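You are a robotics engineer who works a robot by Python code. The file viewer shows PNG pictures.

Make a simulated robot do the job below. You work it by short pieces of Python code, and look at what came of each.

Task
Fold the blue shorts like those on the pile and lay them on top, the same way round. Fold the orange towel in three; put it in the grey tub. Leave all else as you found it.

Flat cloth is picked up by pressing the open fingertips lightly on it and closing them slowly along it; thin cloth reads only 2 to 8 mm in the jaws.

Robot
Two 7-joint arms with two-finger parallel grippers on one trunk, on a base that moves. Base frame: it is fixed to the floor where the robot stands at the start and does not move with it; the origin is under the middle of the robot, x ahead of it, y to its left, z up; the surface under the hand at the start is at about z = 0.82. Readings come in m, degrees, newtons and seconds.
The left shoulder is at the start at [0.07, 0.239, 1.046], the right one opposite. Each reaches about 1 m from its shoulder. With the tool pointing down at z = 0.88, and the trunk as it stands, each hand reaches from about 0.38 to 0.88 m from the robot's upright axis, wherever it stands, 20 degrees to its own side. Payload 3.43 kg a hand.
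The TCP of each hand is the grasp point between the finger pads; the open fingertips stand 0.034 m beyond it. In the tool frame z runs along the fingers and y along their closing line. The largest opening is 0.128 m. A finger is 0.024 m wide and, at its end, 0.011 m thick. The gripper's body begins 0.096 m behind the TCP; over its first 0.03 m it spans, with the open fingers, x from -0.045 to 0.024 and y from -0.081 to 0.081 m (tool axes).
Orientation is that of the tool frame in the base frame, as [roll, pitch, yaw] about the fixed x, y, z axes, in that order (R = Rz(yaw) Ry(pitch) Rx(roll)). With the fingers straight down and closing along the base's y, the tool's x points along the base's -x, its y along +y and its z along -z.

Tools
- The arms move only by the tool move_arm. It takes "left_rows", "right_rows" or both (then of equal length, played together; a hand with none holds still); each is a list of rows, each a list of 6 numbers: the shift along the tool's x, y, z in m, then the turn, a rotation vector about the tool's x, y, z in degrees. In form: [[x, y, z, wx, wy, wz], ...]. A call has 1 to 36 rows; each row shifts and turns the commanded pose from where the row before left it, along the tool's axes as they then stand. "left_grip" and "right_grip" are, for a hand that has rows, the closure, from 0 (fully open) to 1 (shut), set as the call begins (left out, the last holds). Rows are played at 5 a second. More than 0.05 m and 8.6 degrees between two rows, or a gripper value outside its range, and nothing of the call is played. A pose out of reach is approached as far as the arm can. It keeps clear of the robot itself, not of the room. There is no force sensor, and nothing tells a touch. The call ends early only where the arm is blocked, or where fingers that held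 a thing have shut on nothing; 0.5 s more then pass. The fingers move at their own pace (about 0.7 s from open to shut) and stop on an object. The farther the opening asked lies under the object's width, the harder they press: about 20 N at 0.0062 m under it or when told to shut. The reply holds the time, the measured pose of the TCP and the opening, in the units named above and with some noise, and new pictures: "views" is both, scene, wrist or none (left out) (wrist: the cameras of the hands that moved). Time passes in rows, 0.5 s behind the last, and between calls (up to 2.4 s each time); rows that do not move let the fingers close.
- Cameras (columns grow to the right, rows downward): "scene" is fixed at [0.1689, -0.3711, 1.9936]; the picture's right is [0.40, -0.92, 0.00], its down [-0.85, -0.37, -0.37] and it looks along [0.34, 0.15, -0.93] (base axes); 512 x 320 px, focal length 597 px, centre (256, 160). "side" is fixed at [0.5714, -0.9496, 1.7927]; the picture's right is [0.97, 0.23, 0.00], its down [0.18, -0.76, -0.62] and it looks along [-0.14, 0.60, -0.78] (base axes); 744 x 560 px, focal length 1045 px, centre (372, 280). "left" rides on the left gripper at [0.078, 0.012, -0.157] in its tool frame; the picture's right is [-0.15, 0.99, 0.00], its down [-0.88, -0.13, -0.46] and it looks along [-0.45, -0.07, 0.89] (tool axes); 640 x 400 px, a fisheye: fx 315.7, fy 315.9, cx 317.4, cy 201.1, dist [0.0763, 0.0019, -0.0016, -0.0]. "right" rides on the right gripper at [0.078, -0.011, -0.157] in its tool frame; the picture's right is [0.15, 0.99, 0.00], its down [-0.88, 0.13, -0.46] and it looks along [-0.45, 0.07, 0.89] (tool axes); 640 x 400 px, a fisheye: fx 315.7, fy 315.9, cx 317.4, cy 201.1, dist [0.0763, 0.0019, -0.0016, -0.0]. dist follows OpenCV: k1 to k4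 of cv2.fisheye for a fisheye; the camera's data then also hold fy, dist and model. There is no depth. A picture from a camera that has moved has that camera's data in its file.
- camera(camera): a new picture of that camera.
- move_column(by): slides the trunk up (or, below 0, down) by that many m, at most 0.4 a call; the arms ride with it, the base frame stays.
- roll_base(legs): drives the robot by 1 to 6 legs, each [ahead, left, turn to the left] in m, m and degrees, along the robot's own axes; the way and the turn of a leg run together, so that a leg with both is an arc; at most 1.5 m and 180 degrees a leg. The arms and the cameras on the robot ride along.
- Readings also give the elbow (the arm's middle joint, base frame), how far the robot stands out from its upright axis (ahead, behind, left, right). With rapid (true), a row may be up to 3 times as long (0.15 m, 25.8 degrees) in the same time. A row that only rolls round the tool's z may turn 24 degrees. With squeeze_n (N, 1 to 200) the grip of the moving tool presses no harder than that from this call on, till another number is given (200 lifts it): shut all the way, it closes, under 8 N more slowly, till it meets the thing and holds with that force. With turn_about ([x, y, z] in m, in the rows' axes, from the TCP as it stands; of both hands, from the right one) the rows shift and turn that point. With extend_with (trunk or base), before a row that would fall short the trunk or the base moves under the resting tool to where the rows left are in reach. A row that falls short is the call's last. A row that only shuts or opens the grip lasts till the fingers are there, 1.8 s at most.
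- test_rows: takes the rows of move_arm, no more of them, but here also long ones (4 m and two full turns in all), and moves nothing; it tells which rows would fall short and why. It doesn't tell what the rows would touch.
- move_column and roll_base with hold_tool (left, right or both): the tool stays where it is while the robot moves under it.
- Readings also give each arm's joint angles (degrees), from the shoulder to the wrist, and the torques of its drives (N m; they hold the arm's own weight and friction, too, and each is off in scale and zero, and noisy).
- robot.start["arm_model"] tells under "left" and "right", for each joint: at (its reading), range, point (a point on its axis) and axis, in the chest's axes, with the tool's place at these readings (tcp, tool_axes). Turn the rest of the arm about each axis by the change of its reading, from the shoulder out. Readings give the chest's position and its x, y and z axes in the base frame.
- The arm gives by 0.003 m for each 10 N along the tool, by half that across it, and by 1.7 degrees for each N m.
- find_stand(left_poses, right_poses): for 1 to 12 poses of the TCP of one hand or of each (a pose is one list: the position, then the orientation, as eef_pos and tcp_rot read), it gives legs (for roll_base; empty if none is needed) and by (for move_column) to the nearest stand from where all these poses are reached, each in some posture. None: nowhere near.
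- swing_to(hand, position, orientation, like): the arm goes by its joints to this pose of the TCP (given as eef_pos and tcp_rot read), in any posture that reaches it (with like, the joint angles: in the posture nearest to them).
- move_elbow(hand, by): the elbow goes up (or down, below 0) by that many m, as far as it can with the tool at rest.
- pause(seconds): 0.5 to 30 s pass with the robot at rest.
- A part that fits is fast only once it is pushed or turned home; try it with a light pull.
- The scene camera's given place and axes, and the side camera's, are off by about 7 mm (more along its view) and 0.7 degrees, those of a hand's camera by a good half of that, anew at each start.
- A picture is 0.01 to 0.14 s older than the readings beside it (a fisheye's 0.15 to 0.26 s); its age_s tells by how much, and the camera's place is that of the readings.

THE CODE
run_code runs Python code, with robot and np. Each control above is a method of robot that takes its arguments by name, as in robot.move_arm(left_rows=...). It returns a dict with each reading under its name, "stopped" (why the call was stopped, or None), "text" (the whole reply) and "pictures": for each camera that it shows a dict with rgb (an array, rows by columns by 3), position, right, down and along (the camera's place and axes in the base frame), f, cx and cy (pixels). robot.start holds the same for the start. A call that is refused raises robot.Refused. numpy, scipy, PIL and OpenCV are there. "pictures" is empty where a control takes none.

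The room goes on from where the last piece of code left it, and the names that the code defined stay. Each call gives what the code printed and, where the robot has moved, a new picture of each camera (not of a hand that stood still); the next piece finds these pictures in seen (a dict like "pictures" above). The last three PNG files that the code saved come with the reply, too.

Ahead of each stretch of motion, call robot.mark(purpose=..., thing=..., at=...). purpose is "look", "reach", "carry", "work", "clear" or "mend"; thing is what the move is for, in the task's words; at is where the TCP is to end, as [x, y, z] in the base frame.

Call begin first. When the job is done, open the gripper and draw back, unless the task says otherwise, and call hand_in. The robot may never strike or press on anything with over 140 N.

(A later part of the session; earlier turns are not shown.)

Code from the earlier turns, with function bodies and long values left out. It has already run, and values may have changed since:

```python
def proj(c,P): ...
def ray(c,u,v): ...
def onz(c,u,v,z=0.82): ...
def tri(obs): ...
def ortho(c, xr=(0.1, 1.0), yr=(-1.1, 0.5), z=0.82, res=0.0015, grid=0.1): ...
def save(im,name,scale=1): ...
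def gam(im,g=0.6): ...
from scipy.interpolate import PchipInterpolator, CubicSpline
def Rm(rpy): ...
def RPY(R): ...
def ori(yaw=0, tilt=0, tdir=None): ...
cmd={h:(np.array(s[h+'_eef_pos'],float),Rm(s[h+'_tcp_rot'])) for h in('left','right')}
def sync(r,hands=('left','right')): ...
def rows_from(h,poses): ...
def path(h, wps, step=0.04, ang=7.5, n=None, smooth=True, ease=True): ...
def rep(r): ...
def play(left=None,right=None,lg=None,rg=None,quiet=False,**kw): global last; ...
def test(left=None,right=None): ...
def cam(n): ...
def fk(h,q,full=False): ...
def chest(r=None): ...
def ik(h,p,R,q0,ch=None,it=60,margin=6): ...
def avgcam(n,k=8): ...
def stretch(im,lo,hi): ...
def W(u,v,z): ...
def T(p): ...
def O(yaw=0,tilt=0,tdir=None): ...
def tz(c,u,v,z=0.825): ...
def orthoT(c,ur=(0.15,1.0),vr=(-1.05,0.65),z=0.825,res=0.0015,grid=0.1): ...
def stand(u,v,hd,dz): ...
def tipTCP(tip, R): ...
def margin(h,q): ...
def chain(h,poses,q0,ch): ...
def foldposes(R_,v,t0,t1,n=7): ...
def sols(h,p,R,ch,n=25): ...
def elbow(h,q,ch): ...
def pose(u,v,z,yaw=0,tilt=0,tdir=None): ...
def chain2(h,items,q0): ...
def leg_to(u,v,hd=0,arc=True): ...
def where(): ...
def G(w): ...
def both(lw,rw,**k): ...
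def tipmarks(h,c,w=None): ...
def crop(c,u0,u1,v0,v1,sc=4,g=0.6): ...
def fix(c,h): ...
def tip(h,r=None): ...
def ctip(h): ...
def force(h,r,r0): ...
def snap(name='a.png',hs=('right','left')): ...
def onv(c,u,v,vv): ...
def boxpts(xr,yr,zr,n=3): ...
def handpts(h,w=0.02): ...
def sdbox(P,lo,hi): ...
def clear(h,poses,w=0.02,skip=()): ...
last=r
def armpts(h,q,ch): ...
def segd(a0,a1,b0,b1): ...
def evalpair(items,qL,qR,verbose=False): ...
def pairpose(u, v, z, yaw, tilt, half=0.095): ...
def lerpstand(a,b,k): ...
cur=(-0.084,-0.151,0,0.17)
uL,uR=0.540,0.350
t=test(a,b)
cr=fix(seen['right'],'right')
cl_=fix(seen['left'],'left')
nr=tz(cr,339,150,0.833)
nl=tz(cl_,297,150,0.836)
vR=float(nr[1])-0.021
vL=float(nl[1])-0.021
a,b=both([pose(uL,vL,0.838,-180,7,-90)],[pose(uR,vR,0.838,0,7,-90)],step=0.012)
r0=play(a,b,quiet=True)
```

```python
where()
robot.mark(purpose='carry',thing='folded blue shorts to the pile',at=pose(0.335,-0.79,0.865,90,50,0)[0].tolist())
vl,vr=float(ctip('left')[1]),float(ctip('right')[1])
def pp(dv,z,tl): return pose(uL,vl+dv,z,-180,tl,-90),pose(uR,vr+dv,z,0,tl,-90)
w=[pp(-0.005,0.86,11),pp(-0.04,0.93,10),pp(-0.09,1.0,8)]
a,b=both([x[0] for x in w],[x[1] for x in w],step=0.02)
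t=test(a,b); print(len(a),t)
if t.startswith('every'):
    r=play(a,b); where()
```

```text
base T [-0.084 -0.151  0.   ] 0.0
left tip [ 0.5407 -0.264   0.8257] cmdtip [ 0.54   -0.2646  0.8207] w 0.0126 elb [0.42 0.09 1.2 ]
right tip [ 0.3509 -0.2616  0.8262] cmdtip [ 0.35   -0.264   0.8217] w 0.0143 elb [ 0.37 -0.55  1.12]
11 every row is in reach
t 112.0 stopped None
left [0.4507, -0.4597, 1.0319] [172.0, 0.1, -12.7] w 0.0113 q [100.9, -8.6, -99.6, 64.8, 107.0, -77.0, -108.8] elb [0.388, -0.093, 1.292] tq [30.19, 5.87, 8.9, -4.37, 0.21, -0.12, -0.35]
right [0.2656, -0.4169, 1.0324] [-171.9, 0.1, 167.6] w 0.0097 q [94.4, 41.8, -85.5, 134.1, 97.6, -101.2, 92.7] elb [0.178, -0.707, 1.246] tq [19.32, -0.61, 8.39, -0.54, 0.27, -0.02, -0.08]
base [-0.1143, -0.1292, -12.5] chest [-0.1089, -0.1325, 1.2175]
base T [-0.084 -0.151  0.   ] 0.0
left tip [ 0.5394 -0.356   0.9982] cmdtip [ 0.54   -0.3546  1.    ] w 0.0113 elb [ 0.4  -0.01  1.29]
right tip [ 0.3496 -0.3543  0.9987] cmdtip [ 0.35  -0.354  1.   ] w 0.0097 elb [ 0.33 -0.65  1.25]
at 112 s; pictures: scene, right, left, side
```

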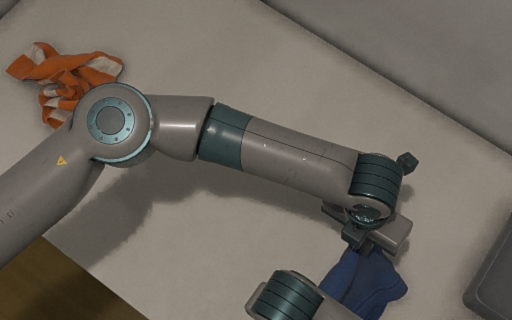

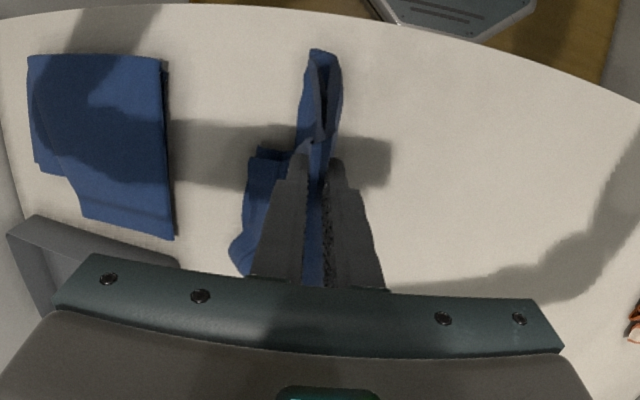

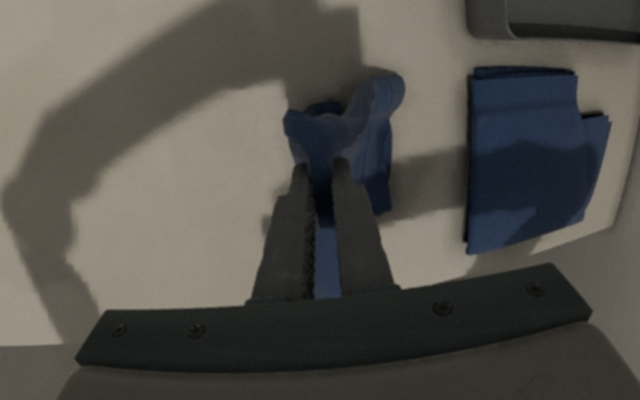

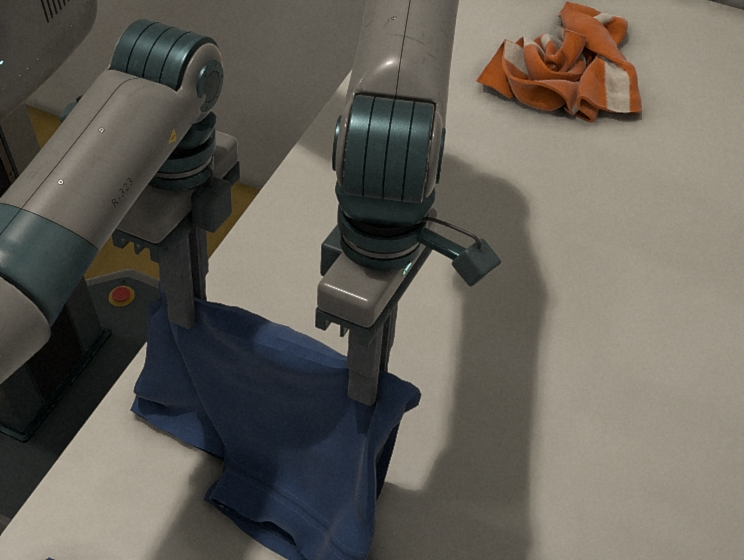

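```python
st=(-0.11,-0.165,-48,0.17); S=stand(*st)
it=[(cmd['left'],cmd['right'],lerpstand(cur,st,k)) for k in(0,0.33,0.66,1)]
for k in(0.25,0.5,0.75,1): it.append((*pairpose(0.445+0.075*k,-0.355-0.345*k,1.1,90*k,8+14*k),S))
it+=[(*pairpose(0.44,-0.70,0.98,90,38),S),(*pairpose(0.345,-0.70,0.865,90,50),S),(*pairpose(0.28,-0.70,0.89,90,50),S)]
o,_,_=evalpair(it,last['left_joint angles'],last['right_joint angles'],True); print(o)
if o['err']<0.004 and o['wall']>0.13:
    r=robot.roll_base(legs=[leg_to(-0.11,-0.165,-48)],hold_tool='both'); last=r; sync(r); rep(r); where()
```

```text
L [  99.   -9.  -97.   61.  105.  -79. -110.] [ 0.4  -0.01  1.28] R [103.  42. -97. 132.  99. -93.  89.] [ 0.31 -0.65  1.29] 0.0 0.17 0.47
  L [ 101.   13. -100.   80.  103.  -77.  -99.] [0.46 0.01 1.29] R [103.  22. -97. 118.  98. -91.  79.] [ 0.25 -0.64  1.3 ] 0.0 0.18 0.47
  L [ 104.   36. -104.   96.  101.  -76.  -91.] [0.5  0.02 1.3 ] R [102.   4. -95. 104.  97. -90.  68.] [ 0.19 -0.61  1.3 ] 0.0 0.19 0.47
  L [ 109.   61. -107.  109.   98.  -79.  -86.] [0.53 0.02 1.28] R [101. -15. -93.  89.  97. -91.  55.] [ 0.13 -0.57  1.3 ] 0.0 0.19 0.45
  L [ 116.   54. -104.  102.  101.  -84.  -63.] [ 0.53 -0.02  1.33] R [111.  -5. -93.  83. 100. -91.  17.] [ 0.08 -0.62  1.37] 0.0 0.19 0.48
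  L [ 116.   46. -107.  100.   96.  -81.  -35.] [ 0.52 -0.07  1.35] R [107.   1. -93.  75.  93. -87. -19.] [ 0.05 -0.66  1.34] 0.0 0.19 0.52
  L [ 116.   34. -109.   93.   93.  -83.   -8.] [ 0.5  -0.16  1.37] R [103.   2. -91.  56.  92. -80. -61.] [ 0.05 -0.67  1.31] 0.0 0.19 0.53
  L [ 114.   18. -111.   76.   93.  -88.   12.] [ 0.45 -0.27  1.37] R [  99.  -14.  -85.    3.   99.  -80. -121.] [ 0.13 -0.58  1.29] 0.027 0.16 0.48
  L [ 109.    8. -121.   94.   78.  -86.   42.] [ 0.41 -0.33  1.34] R [ 109.  -22.  -76.    3.  102.  -93. -171.] [ 0.14 -0.51  1.35] 0.306 0.18 0.43
  L [  95.   -7. -126.   92.   68.  -97.   61.] [ 0.34 -0.42  1.24] R [ 112.  -22.  -80.    3.   97.  -94. -171.] [ 0.14 -0.51  1.37] 0.44 0.24 0.43
  L [  97.  -13. -123.   94.   73. -101.   65.] [ 0.3  -0.44  1.25] R [ 112.  -22.  -82.    3.   95.  -96. -171.] [ 0.14 -0.51  1.36] 0.429 0.19 0.43
{'err': 0.645, 'm': 1.0, 'wall': 0.301, 'dd': 0.157, 'body': 0.426, 'ez': 1.235}
at 112 s; pictures: none, as the robot has not moved
```

```python
def layitems(S):
    it=[]
    for k in(0.33,0.66): it.append((*pairpose(0.445+0.06*k,-0.355-0.345*k,1.1,90*k,8+20*k),S))
    it+=[(*pairpose(0.555,-0.70,1.075,90,35),S),(*pairpose(0.46,-0.70,0.97,90,42),S),(*pairpose(0.345,-0.70,0.865,90,48),S),(*pairpose(0.29,-0.70,0.90,90,45),S)]
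    return it
res=[]
for ub in(-0.11,-0.07,-0.03):
  for vb in(-0.151,-0.19,-0.23):
    for hd in(-36,-44,-52):
        st=(ub,vb,hd,0.17); S=stand(*st)
        it=[(cmd['left'],cmd['right'],lerpstand(cur,st,k)) for k in(0.5,1)]+layitems(S)
        o,qL,qR=evalpair(it,last['left_joint angles'],last['right_joint angles']); res.append((st,o))
for st,o in sorted([x for x in res if x[1]['err']<0.006],key=lambda x:-x[1]['wall'])[:20]: print(st,o)
```

```text
(-0.03, -0.151, -52, 0.17) {'err': 0.0, 'm': 9.225, 'wall': 0.207, 'dd': 0.181, 'body': 0.411, 'ez': 1.11}
(-0.07, -0.151, -52, 0.17) {'err': 0.0, 'm': 8.626, 'wall': 0.204, 'dd': 0.165, 'body': 0.433, 'ez': 1.107}
(-0.03, -0.151, -44, 0.17) {'err': 0.0, 'm': 3.715, 'wall': 0.188, 'dd': 0.188, 'body': 0.416, 'ez': 1.131}
(-0.07, -0.151, -44, 0.17) {'err': 0.0, 'm': 6.962, 'wall': 0.185, 'dd': 0.183, 'body': 0.444, 'ez': 1.126}
(-0.11, -0.151, -44, 0.17) {'err': 0.0, 'm': 10.354, 'wall': 0.183, 'dd': 0.17, 'body': 0.464, 'ez': 1.122}
(-0.07, -0.151, -36, 0.17) {'err': 0.0, 'm': 1.741, 'wall': 0.17, 'dd': 0.187, 'body': 0.44, 'ez': 1.147}
(-0.11, -0.151, -36, 0.17) {'err': 0.0, 'm': 4.446, 'wall': 0.167, 'dd': 0.184, 'body': 0.457, 'ez': 1.141}
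(-0.03, -0.19, -52, 0.17) {'err': 0.0, 'm': 7.306, 'wall': 0.167, 'dd': 0.188, 'body': 0.395, 'ez': 1.114}
(-0.07, -0.19, -52, 0.17) {'err': 0.0, 'm': 4.46, 'wall': 0.164, 'dd': 0.182, 'body': 0.417, 'ez': 1.111}
(-0.03, -0.19, -44, 0.17) {'err': 0.0, 'm': 5.126, 'wall': 0.149, 'dd': 0.19, 'body': 0.401, 'ez': 1.131}
(-0.07, -0.19, -44, 0.17) {'err': 0.0, 'm': 8.616, 'wall': 0.145, 'dd': 0.189, 'body': 0.43, 'ez': 1.128}
(-0.11, -0.19, -44, 0.17) {'err': 0.0, 'm': 9.452, 'wall': 0.143, 'dd': 0.184, 'body': 0.45, 'ez': 1.124}
(-0.07, -0.19, -36, 0.17) {'err': 0.0, 'm': 3.473, 'wall': 0.131, 'dd': 0.187, 'body': 0.429, 'ez': 1.146}
(-0.03, -0.19, -36, 0.17) {'err': 0.005, 'm': 1.0, 'wall': 0.129, 'dd': 0.19, 'body': 0.403, 'ez': 1.151}
(-0.11, -0.19, -36, 0.17) {'err': 0.0, 'm': 6.599, 'wall': 0.128, 'dd': 0.184, 'body': 0.446, 'ez': 1.141}
(-0.03, -0.23, -52, 0.17) {'err': 0.0, 'm': 2.611, 'wall': 0.126, 'dd': 0.19, 'body': 0.381, 'ez': 1.114}
(-0.03, -0.23, -44, 0.17) {'err': 0.0, 'm': 6.355, 'wall': 0.109, 'dd': 0.19, 'body': 0.389, 'ez': 1.128}
(-0.07, -0.23, -44, 0.17) {'err': 0.0, 'm': 7.607, 'wall': 0.104, 'dd': 0.189, 'body': 0.411, 'ez': 1.126}
(-0.11, -0.23, -44, 0.17) {'err': 0.0, 'm': 4.974, 'wall': 0.103, 'dd': 0.187, 'body': 0.429, 'ez': 1.124}
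(-0.07, -0.23, -36, 0.17) {'err': 0.0, 'm': 5.106, 'wall': 0.091, 'dd': 0.187, 'body': 0.407, 'ez': 1.142}
at 112 s; pictures: none, as the robot has not moved
```

```python
st=(-0.085,-0.17,-45,0.17); S=stand(*st)
it=[(cmd['left'],cmd['right'],lerpstand(cur,st,k)) for k in(0.5,1)]+layitems(S)
o,_,_=evalpair(it,last['left_joint angles'],last['right_joint angles']); print(o)
if o['err']<0.004 and o['wall']>0.13:
    r=robot.roll_base(legs=[leg_to(*st[:3])],hold_tool='both'); last=r; sync(r); rep(r); where()
```

```text
{'err': 0.0, 'm': 9.829, 'wall': 0.166, 'dd': 0.183, 'body': 0.444, 'ez': 1.123}
t 119.2 stopped None
left [0.4522, -0.4572, 1.0326] [171.9, 0.1, -12.3] w 0.0113 q [111.7, 57.3, -110.7, 113.1, 98.4, -75.4, -81.6] elb [0.5419, -0.097, 1.302] tq [21.9, -3.27, 9.24, -3.98, 0.11, -0.17, -0.45]
right [0.2672, -0.4156, 1.0319] [-172.0, -0.1, 167.5] w 0.0097 q [94.6, -10.7, -86.4, 97.8, 91.2, -99.2, 63.5] elb [0.034, -0.624, 1.253] tq [21.97, 1.75, 10.38, -0.73, 0.04, -0.06, -0.08]
base [-0.117, -0.1483, -57.5] chest [-0.1137, -0.1502, 1.2173]
base T [-0.082 -0.17   0.   ] -45.0
left tip [ 0.5404 -0.3533  0.9989] cmdtip [ 0.5404 -0.3533  0.9989] w 0.0113 elb [0.55 0.02 1.3 ]
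right tip [ 0.3508 -0.3526  0.9982] cmdtip [ 0.3508 -0.3526  0.9982] w 0.0097 elb [ 0.17 -0.6   1.25]
at 119 s; pictures: scene, side
```

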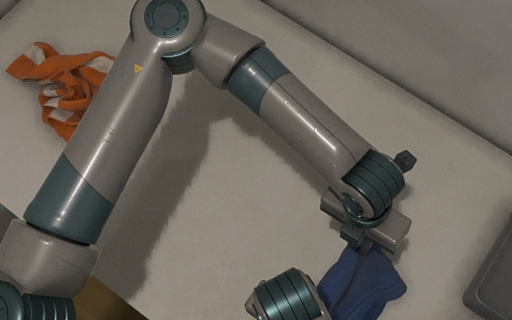

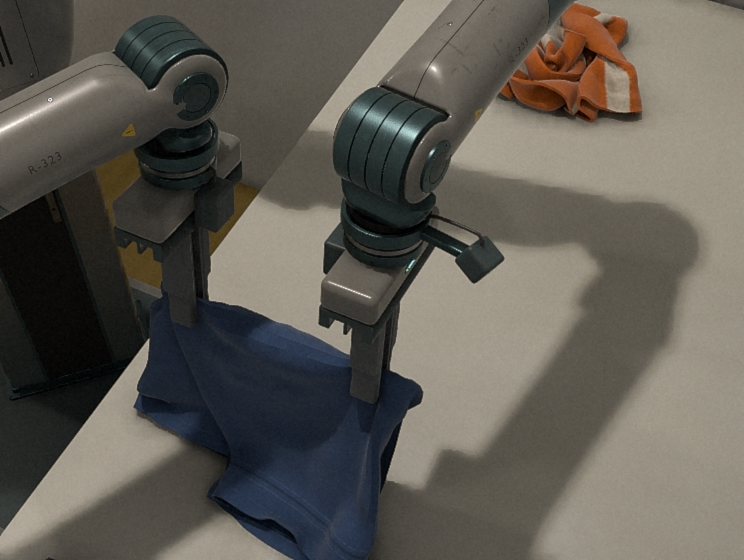

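```python
def pairpath(keys,fn,dt=None,ease=True):
    # keys: rows of parameters; fn(*params) -> (left pose, right pose)
    K=np.array(keys,float)
    L=[]
    for k0,k1 in zip(K[:-1],K[1:]):
        p,q=fn(*k0),fn(*k1)
        L.append(max(max(np.linalg.norm(x[0]-y[0])/(dt or 0.025),np.degrees((x[1].inv()*y[1]).magnitude())/6) for x,y in zip(p,q))+1e-3)
    Tt=np.r_[0,np.cumsum(L)]; f=PchipInterpolator(Tt,K); N=int(np.ceil(Tt[-1]))
    u=np.arange(1,N+1)/N
    if ease and N>3: u=0.6*u+0.4*(0.5-0.5*np.cos(np.pi*u))
    out=[fn(*f(x*Tt[-1])) for x in u]
    return [o[0] for o in out],[o[1] for o in out]
a,b=pairpath([(0.4455,-0.353,0.9985,0,8),(0.445,-0.40,1.10,5,9),(0.45,-0.56,1.115,50,18),(0.50,-0.68,1.11,85,28),(0.535,-0.702,1.095,90,33)],pairpose,0.028)
t=test(a,b); print(len(a),t,clear('left',a),clear('right',b))
o=evalpair([(x,y,chest()) for x,y in zip(a,b)],last['left_joint angles'],last['right_joint angles'])[0]; print(o)
if t.startswith('every') and o['wall']>0.13:
    r=play(a,b); where()
```

```text
21 every row is in reach {} {}
{'err': 0.0, 'm': 13.619, 'wall': 0.227, 'dd': 0.186, 'body': 0.44, 'ez': 1.269}
t 124.9 stopped None
left [0.3714, -0.7055, 1.1236] [147.2, -0.1, 77.4] w 0.0107 q [118.4, 11.1, -118.7, 83.8, 89.6, -84.0, 22.1] elb [0.372, -0.37, 1.4069] tq [28.94, 3.31, 7.64, -7.98, -0.29, -0.73, -0.46]
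right [0.3303, -0.8907, 1.1231] [-147.2, 0.0, -102.7] w 0.0082 q [93.5, 11.5, -76.0, 51.0, 86.4, -70.6, -95.8] elb [-0.099, -0.723, 1.251] tq [32.06, 1.11, 9.42, 0.9, 0.1, 0.71, -0.16]
base [-0.117, -0.1483, -57.5] chest [-0.1153, -0.1534, 1.2176]
base T [-0.082 -0.17   0.   ] -45.0
left tip [ 0.5337 -0.6084  1.095 ] cmdtip [ 0.535 -0.607  1.095] w 0.0107 elb [ 0.44 -0.28  1.41]
right tip [ 0.5337 -0.7982  1.0945] cmdtip [ 0.535 -0.797  1.095] w 0.0082 elb [ 0.06 -0.73  1.25]
at 125 s; pictures: scene, right, left, side
```

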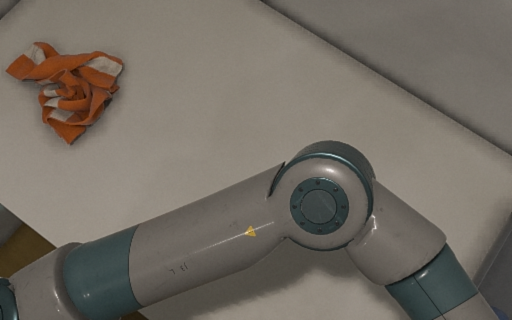

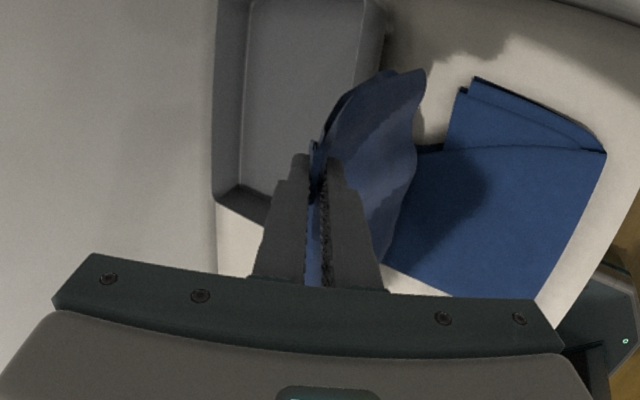

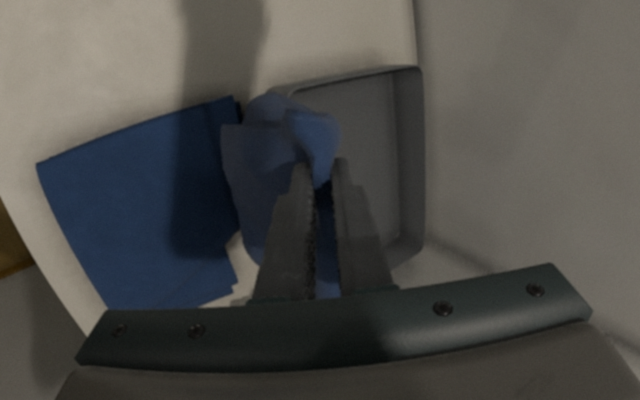

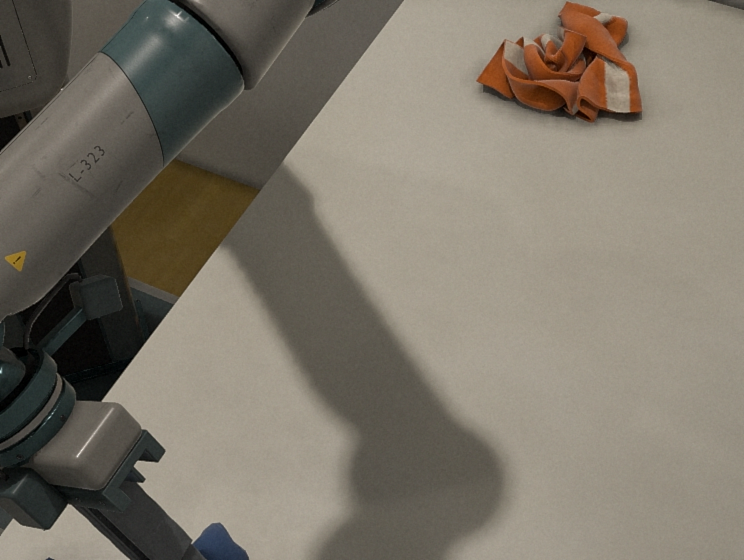

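```python
c7=fix(avgcam('right',4),'right'); l7=fix(avgcam('left',4),'left')
save(np.vstack([crop(c7,200,620,0,260,2.6,0.5),crop(l7,20,440,40,320,2.6,0.5)]),'a.png')
for zz in(0.90,0.93): print(zz,'hem outer',tz(c7,424,70,zz),'hem inner',tz(l7,222,125,zz))
for zz in(0.87,0.89): print(zz,'waist',tz(l7,268,90,zz),tz(l7,243,110,zz))
print('pile',tz(c7,606,153,0.843),tz(c7,540,300,0.843),tz(l7,38,165,0.843),tz(l7,232,96,0.843))
P,e=tri([(l7,421,67),(c7,214,200)]); print('rim far left',T(P),e)
```

```text
0.9 hem outer [ 0.5268 -0.8753  0.9   ] hem inner [ 0.5251 -0.5871  0.9   ]
0.93 hem outer [ 0.5196 -0.8753  0.93  ] hem inner [ 0.5182 -0.5824  0.93  ]
0.87 waist [ 0.6019 -0.5636  0.87  ] [ 0.563  -0.5807  0.87  ]
0.89 waist [ 0.5937 -0.562   0.89  ] [ 0.5568 -0.5782  0.89  ]
pile [ 0.2977 -0.8465  0.843 ] [ 0.2852 -0.6308  0.843 ] [ 0.3042 -0.5683  0.843 ] [ 0.5608 -0.5623  0.843 ]
rim far left [ 0.8725384  -0.57034436  0.88565699] [0.0030347592472073554, 0.0030347592472072804]
at 129 s; pictures: a.png
```

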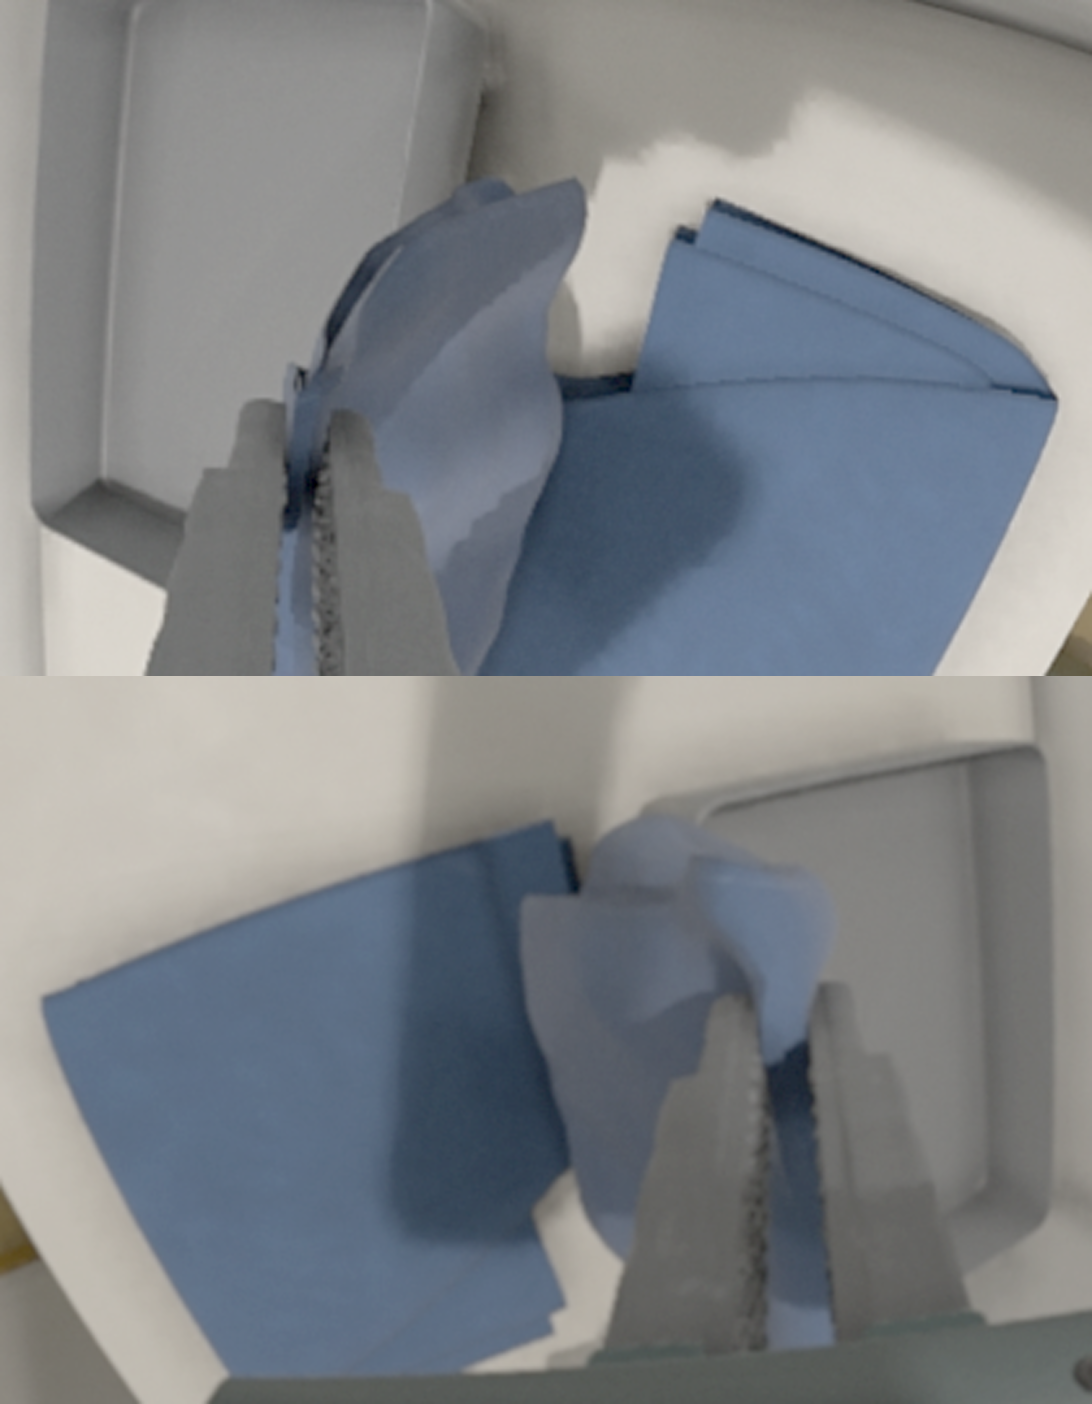

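```python
a,b=pairpath([(0.535,-0.702,1.095,90,33),(0.54,-0.701,1.05,90,33),(0.533,-0.701,1.018,90,34),(0.49,-0.701,0.998,90,38),(0.425,-0.701,0.94,90,44)],pairpose,0.014)
t=test(a,b); print(len(a),t,clear('left',a),clear('right',b))
o=evalpair([(x,y,chest()) for x,y in zip(a,b)],last['left_joint angles'],last['right_joint angles'])[0]; print(o)
if t.startswith('every') and o['wall']>0.13:
    r=play(a,b); where()
    c7=fix(cam('right'),'right'); l7=fix(cam('left'),'left')
    save(np.vstack([crop(c7,120,560,0,280,2.5,0.5),crop(l7,80,520,0,280,2.5,0.5)]),'a.png')
```

```text
16 every row is in reach {} {}
{'err': 0.0, 'm': 21.757, 'wall': 0.177, 'dd': 0.186, 'body': 0.511, 'ez': 1.128}
t 132.8 stopped None
left [0.2588, -0.6796, 0.9641] [135.9, -0.1, 77.4] w 0.0107 q [108.0, -3.2, -126.1, 95.3, 76.7, -86.3, 53.0] elb [0.3, -0.451, 1.331] tq [27.87, 3.75, 6.87, -4.73, -0.08, -1.11, -0.4]
right [0.2178, -0.8645, 0.9645] [-136.0, 0.2, -102.6] w 0.0082 q [75.7, 35.2, -79.0, 87.9, 72.1, -48.4, -81.2] elb [-0.275, -0.757, 1.132] tq [25.94, 3.39, 11.22, 1.35, 0.05, 0.85, 0.0]
base [-0.117, -0.1483, -57.5] chest [-0.1167, -0.1535, 1.2171]
base T [-0.082 -0.17   0.   ] -45.0
left tip [ 0.4234 -0.6075  0.9397] cmdtip [ 0.425 -0.606  0.94 ] w 0.0107 elb [ 0.39 -0.38  1.33]
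right tip [ 0.4234 -0.7968  0.94  ] cmdtip [ 0.425 -0.796  0.94 ] w 0.0082 elb [-0.1  -0.8   1.13]
at 133 s; pictures: scene, right, left, side, a.png
```

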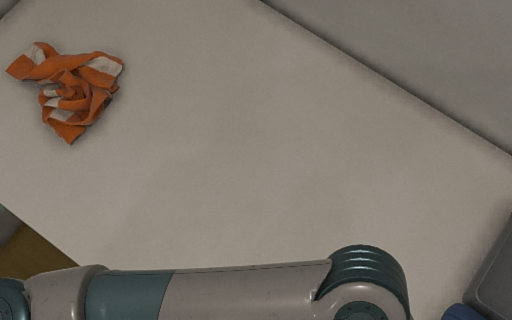

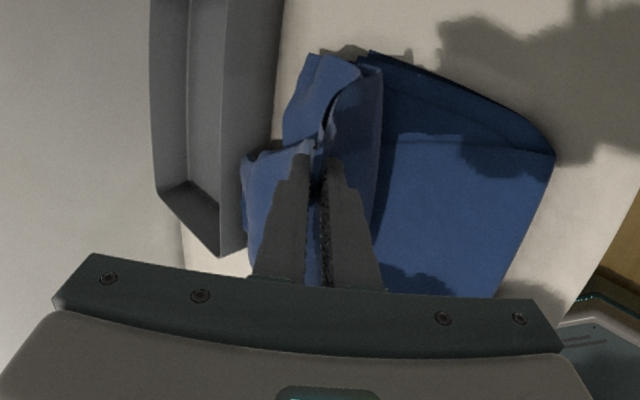

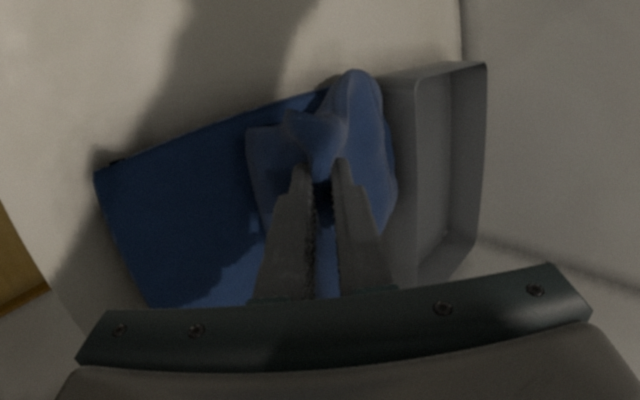

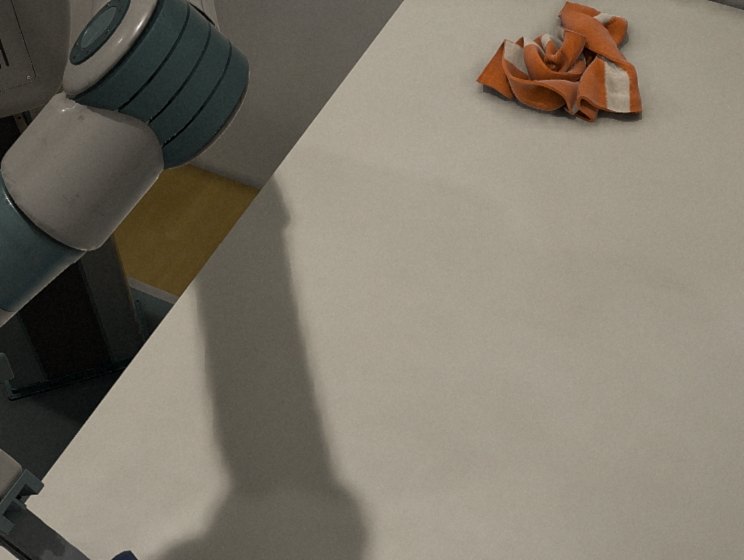

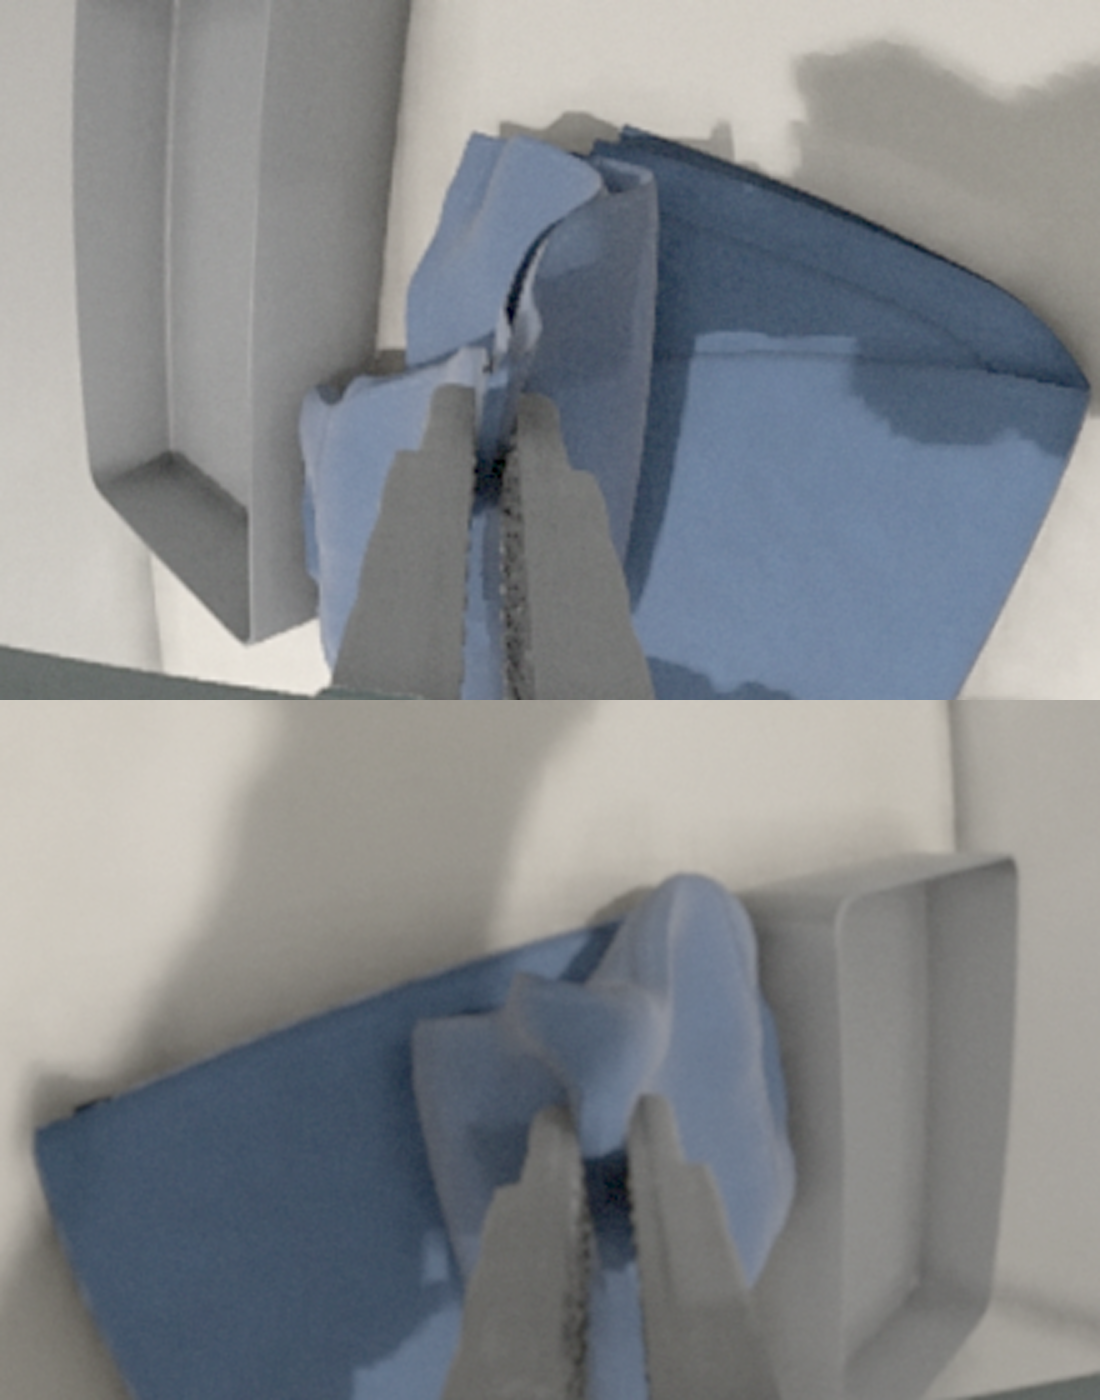

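```python
a,b=pairpath([(0.425,-0.701,0.94,90,44),(0.385,-0.701,0.902,90,49),(0.348,-0.701,0.868,90,53)],pairpose,0.013)
t=test(a,b); print(len(a),t,clear('left',a),clear('right',b))
o=evalpair([(x,y,chest()) for x,y in zip(a,b)],last['left_joint angles'],last['right_joint angles'])[0]; print(o)
if t.startswith('every') and o['wall']>0.12:
    r=play(a,b); where()
    c7=fix(cam('right'),'right'); l7=fix(cam('left'),'left')
    save(np.vstack([crop(c7,120,560,0,280,2.5,0.5),crop(l7,80,520,0,280,2.5,0.5)]),'a.png')
```

```text
9 every row is in reach {('finger', 'table'): (0.04, 8)} {('finger', 'table'): (0.04, 8)}
{'err': 0.0, 'm': 10.232, 'wall': 0.174, 'dd': 0.19, 'body': 0.467, 'ez': 1.076}
t 135.7 stopped None
left [0.1802, -0.6618, 0.8882] [127.0, 0.0, 77.4] w 0.0105 q [95.2, -13.7, -126.4, 91.8, 68.6, -99.4, 64.1] elb [0.235, -0.491, 1.236] tq [25.34, 3.7, 7.41, -2.54, 0.02, -1.06, -0.48]
right [0.1387, -0.8468, 0.8882] [-127.0, 0.1, -102.6] w 0.008 q [62.2, 46.7, -77.6, 98.4, 61.4, -32.0, -79.2] elb [-0.374, -0.731, 1.076] tq [21.84, 5.85, 10.83, 2.16, -0.1, 1.06, 0.07]
base [-0.1169, -0.1483, -57.5] chest [-0.1176, -0.1531, 1.2175]
base T [-0.082 -0.17   0.   ] -45.0
left tip [ 0.3463 -0.6072  0.8677] cmdtip [ 0.348 -0.606  0.868] w 0.0105 elb [ 0.34 -0.43  1.24]
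right tip [ 0.3458 -0.7967  0.8677] cmdtip [ 0.348 -0.796  0.868] w 0.008 elb [-0.21 -0.79  1.08]
at 136 s; pictures: scene, right, left, side, a.png
```

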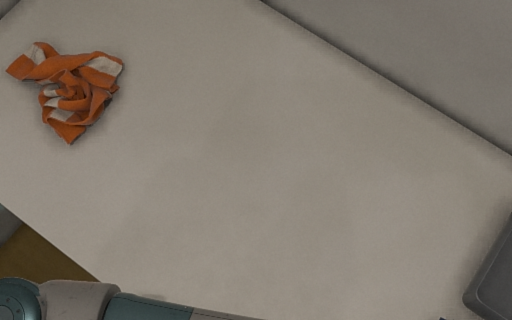

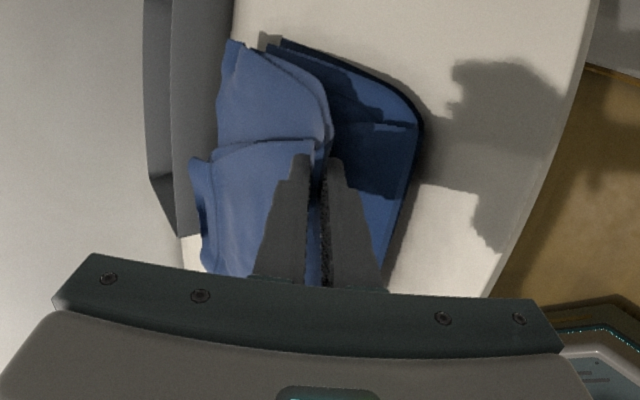

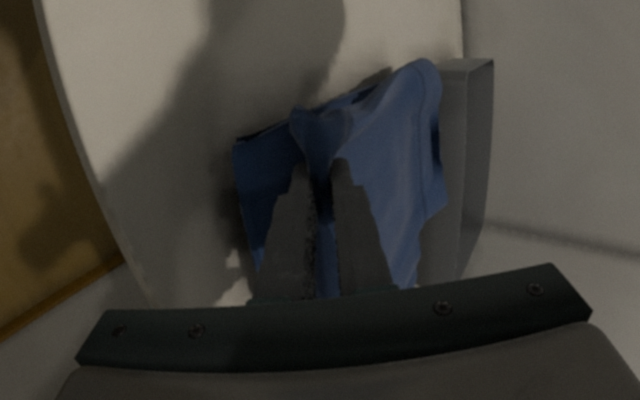

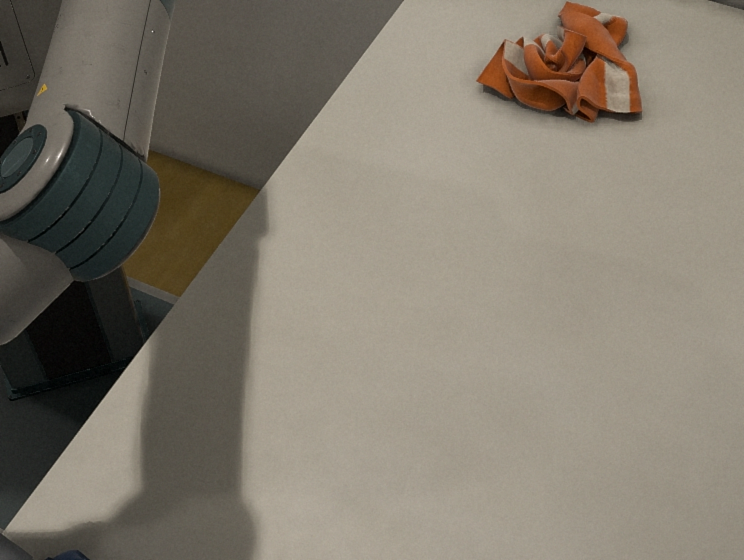

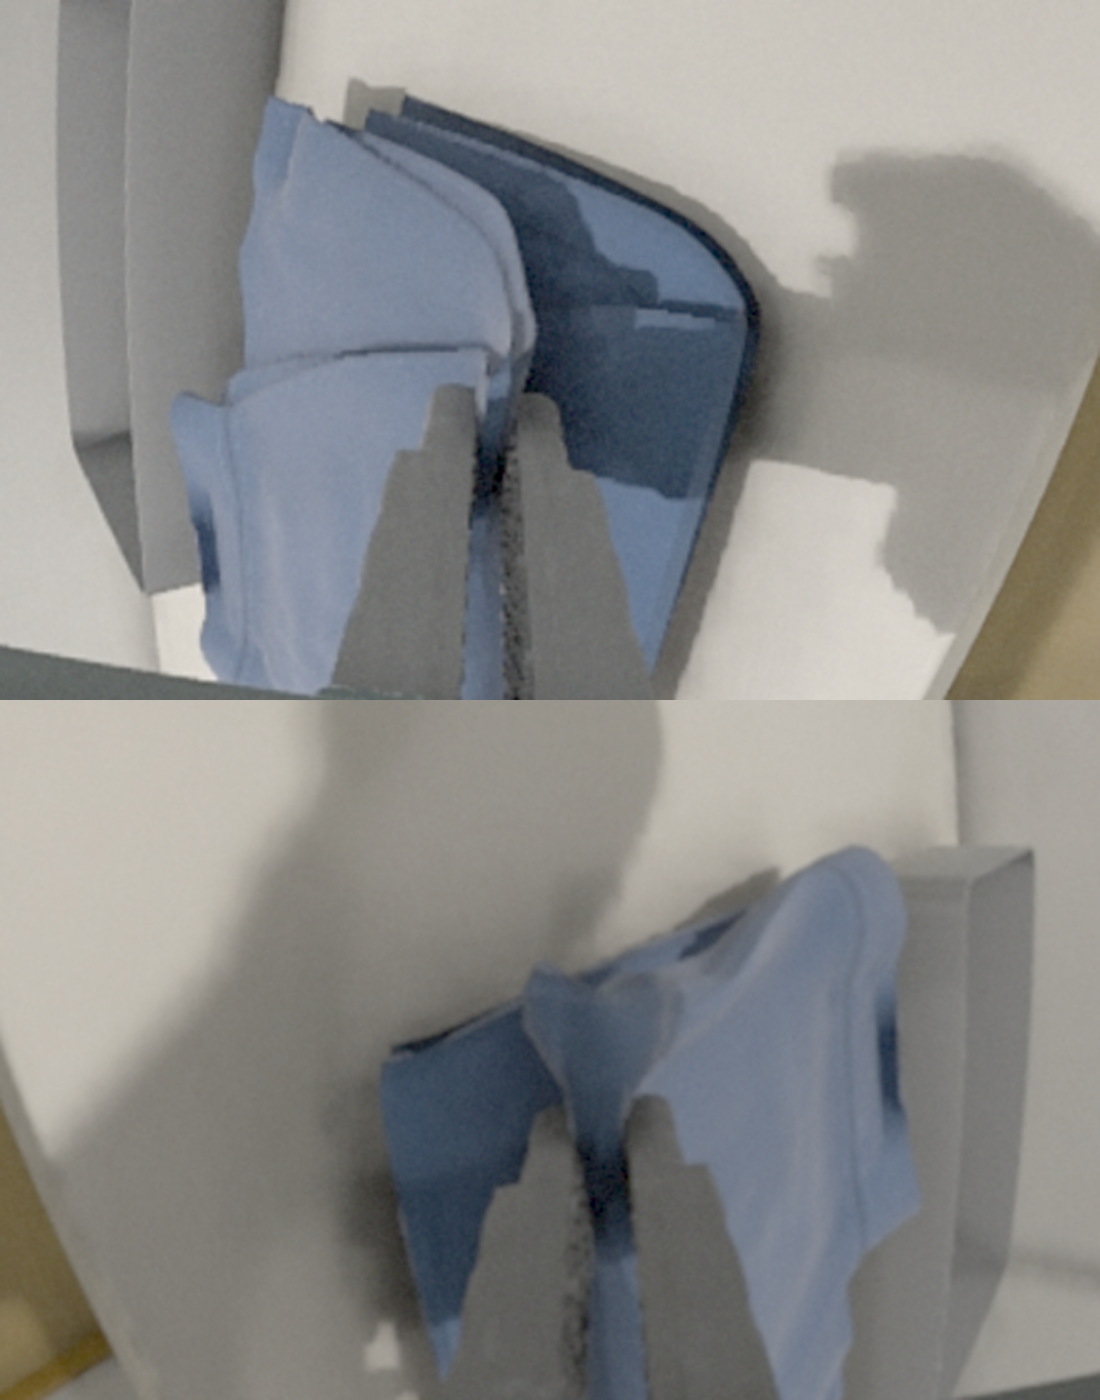

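```python
print('new hem outer',tz(c7,229,39,0.845),'pile hems',tz(c7,268,44,0.836),tz(c7,281,38,0.825))
print('new waist outer',tz(c7,192,158,0.855),tz(c7,192,158,0.87),'band line',tz(c7,210,162,0.855),'pile nose',tz(c7,416,125,0.843))
print('left: waist outer',tz(l7,447,204,0.855),'waist centre',tz(l7,436,64,0.86),'pile nose',tz(l7,233,146,0.843))
for nm,o in {'waist outer':[(c7,192,158),(l7,447,204)]}.items():
    P,e=tri(o); print(nm,T(P).round(3),e)
```

```text
new hem outer [ 0.5535 -0.8744  0.845 ] pile hems [ 0.4789 -0.8732  0.836 ] [ 0.4747 -0.8803  0.825 ]
new waist outer [ 0.6502 -0.6966  0.855 ] [ 0.6008 -0.7161  0.87  ] band line [ 0.5701 -0.7198  0.855 ] pile nose [ 0.2964 -0.8443  0.843 ]
left: waist outer [ 0.6692 -0.7865  0.855 ] waist centre [ 0.6073 -0.5565  0.86  ] pile nose [ 0.3033 -0.5702  0.843 ]
waist outer [ 0.566 -0.73   0.883] [0.0022463317172179667, 0.002246331717217848]
at 136 s; pictures: none, as the robot has not moved
```

```python
a,b=pairpath([(0.348,-0.701,0.868,90,53),(0.342,-0.701,0.868,90,53)],pairpose,0.013)
r=play(a,b,quiet=True)
robot.mark(purpose='clear',thing='folded blue shorts',at=pose(0.30,-0.74,1.0,60,20,-10)[0].tolist())
a,b=pairpath([(0.342,-0.701,0.868,90,53),(0.31,-0.70,0.872,90,51),(0.28,-0.695,0.89,90,46),(0.275,-0.68,0.95,88,35)],pairpose,0.012)
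a=[cmd['left']]+a; b=[cmd['right']]+b
t=test(a,b); print(len(a),t,clear('left',a),clear('right',b))
o=evalpair([(x,y,chest()) for x,y in zip(a,b)],last['left_joint angles'],last['right_joint angles'])[0]; print(o)
if t.startswith('every') and o['wall']>0.12:
    r=play(a,b,G(0.036),G(0.034)); where()
    c7=fix(cam('right'),'right'); l7=fix(cam('left'),'left')
    save(np.vstack([crop(c7,60,500,0,300,2.5,0.5),crop(l7,160,600,0,300,2.5,0.5)]),'a.png')
```

```text
13 every row is in reach {('finger', 'table'): (0.04, 0)} {('finger', 'table'): (0.04, 0)}
{'err': 0.0, 'm': 7.875, 'wall': 0.16, 'dd': 0.19, 'body': 0.446, 'ez': 1.076}
t 141.0 stopped None
left [0.1238, -0.6273, 0.9777] [144.8, -0.1, 75.4] w 0.0357 q [102.7, -5.9, -109.2, 103.8, 80.4, -98.1, 61.2] elb [0.281, -0.467, 1.298] tq [24.91, 3.72, 7.82, -2.44, 0.01, -0.82, -0.38]
right [0.0773, -0.8107, 0.9775] [-144.7, 0.2, -104.3] w 0.034 q [76.2, 51.2, -77.9, 110.8, 72.2, -60.2, -72.3] elb [-0.393, -0.746, 1.153] tq [22.27, 3.69, 10.91, 1.27, -0.18, 0.67, -0.02]
base [-0.117, -0.1483, -57.5] chest [-0.1178, -0.1531, 1.2154]
base T [-0.082 -0.17   0.   ] -45.0
left tip [ 0.2762 -0.5863  0.9499] cmdtip [ 0.2783 -0.5851  0.95  ] w 0.0357 elb [ 0.38 -0.4   1.3 ]
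right tip [ 0.2706 -0.7753  0.9498] cmdtip [ 0.2717 -0.7749  0.95  ] w 0.034 elb [-0.22 -0.81  1.15]
at 141 s; pictures: scene, right, left, side, a.png
```

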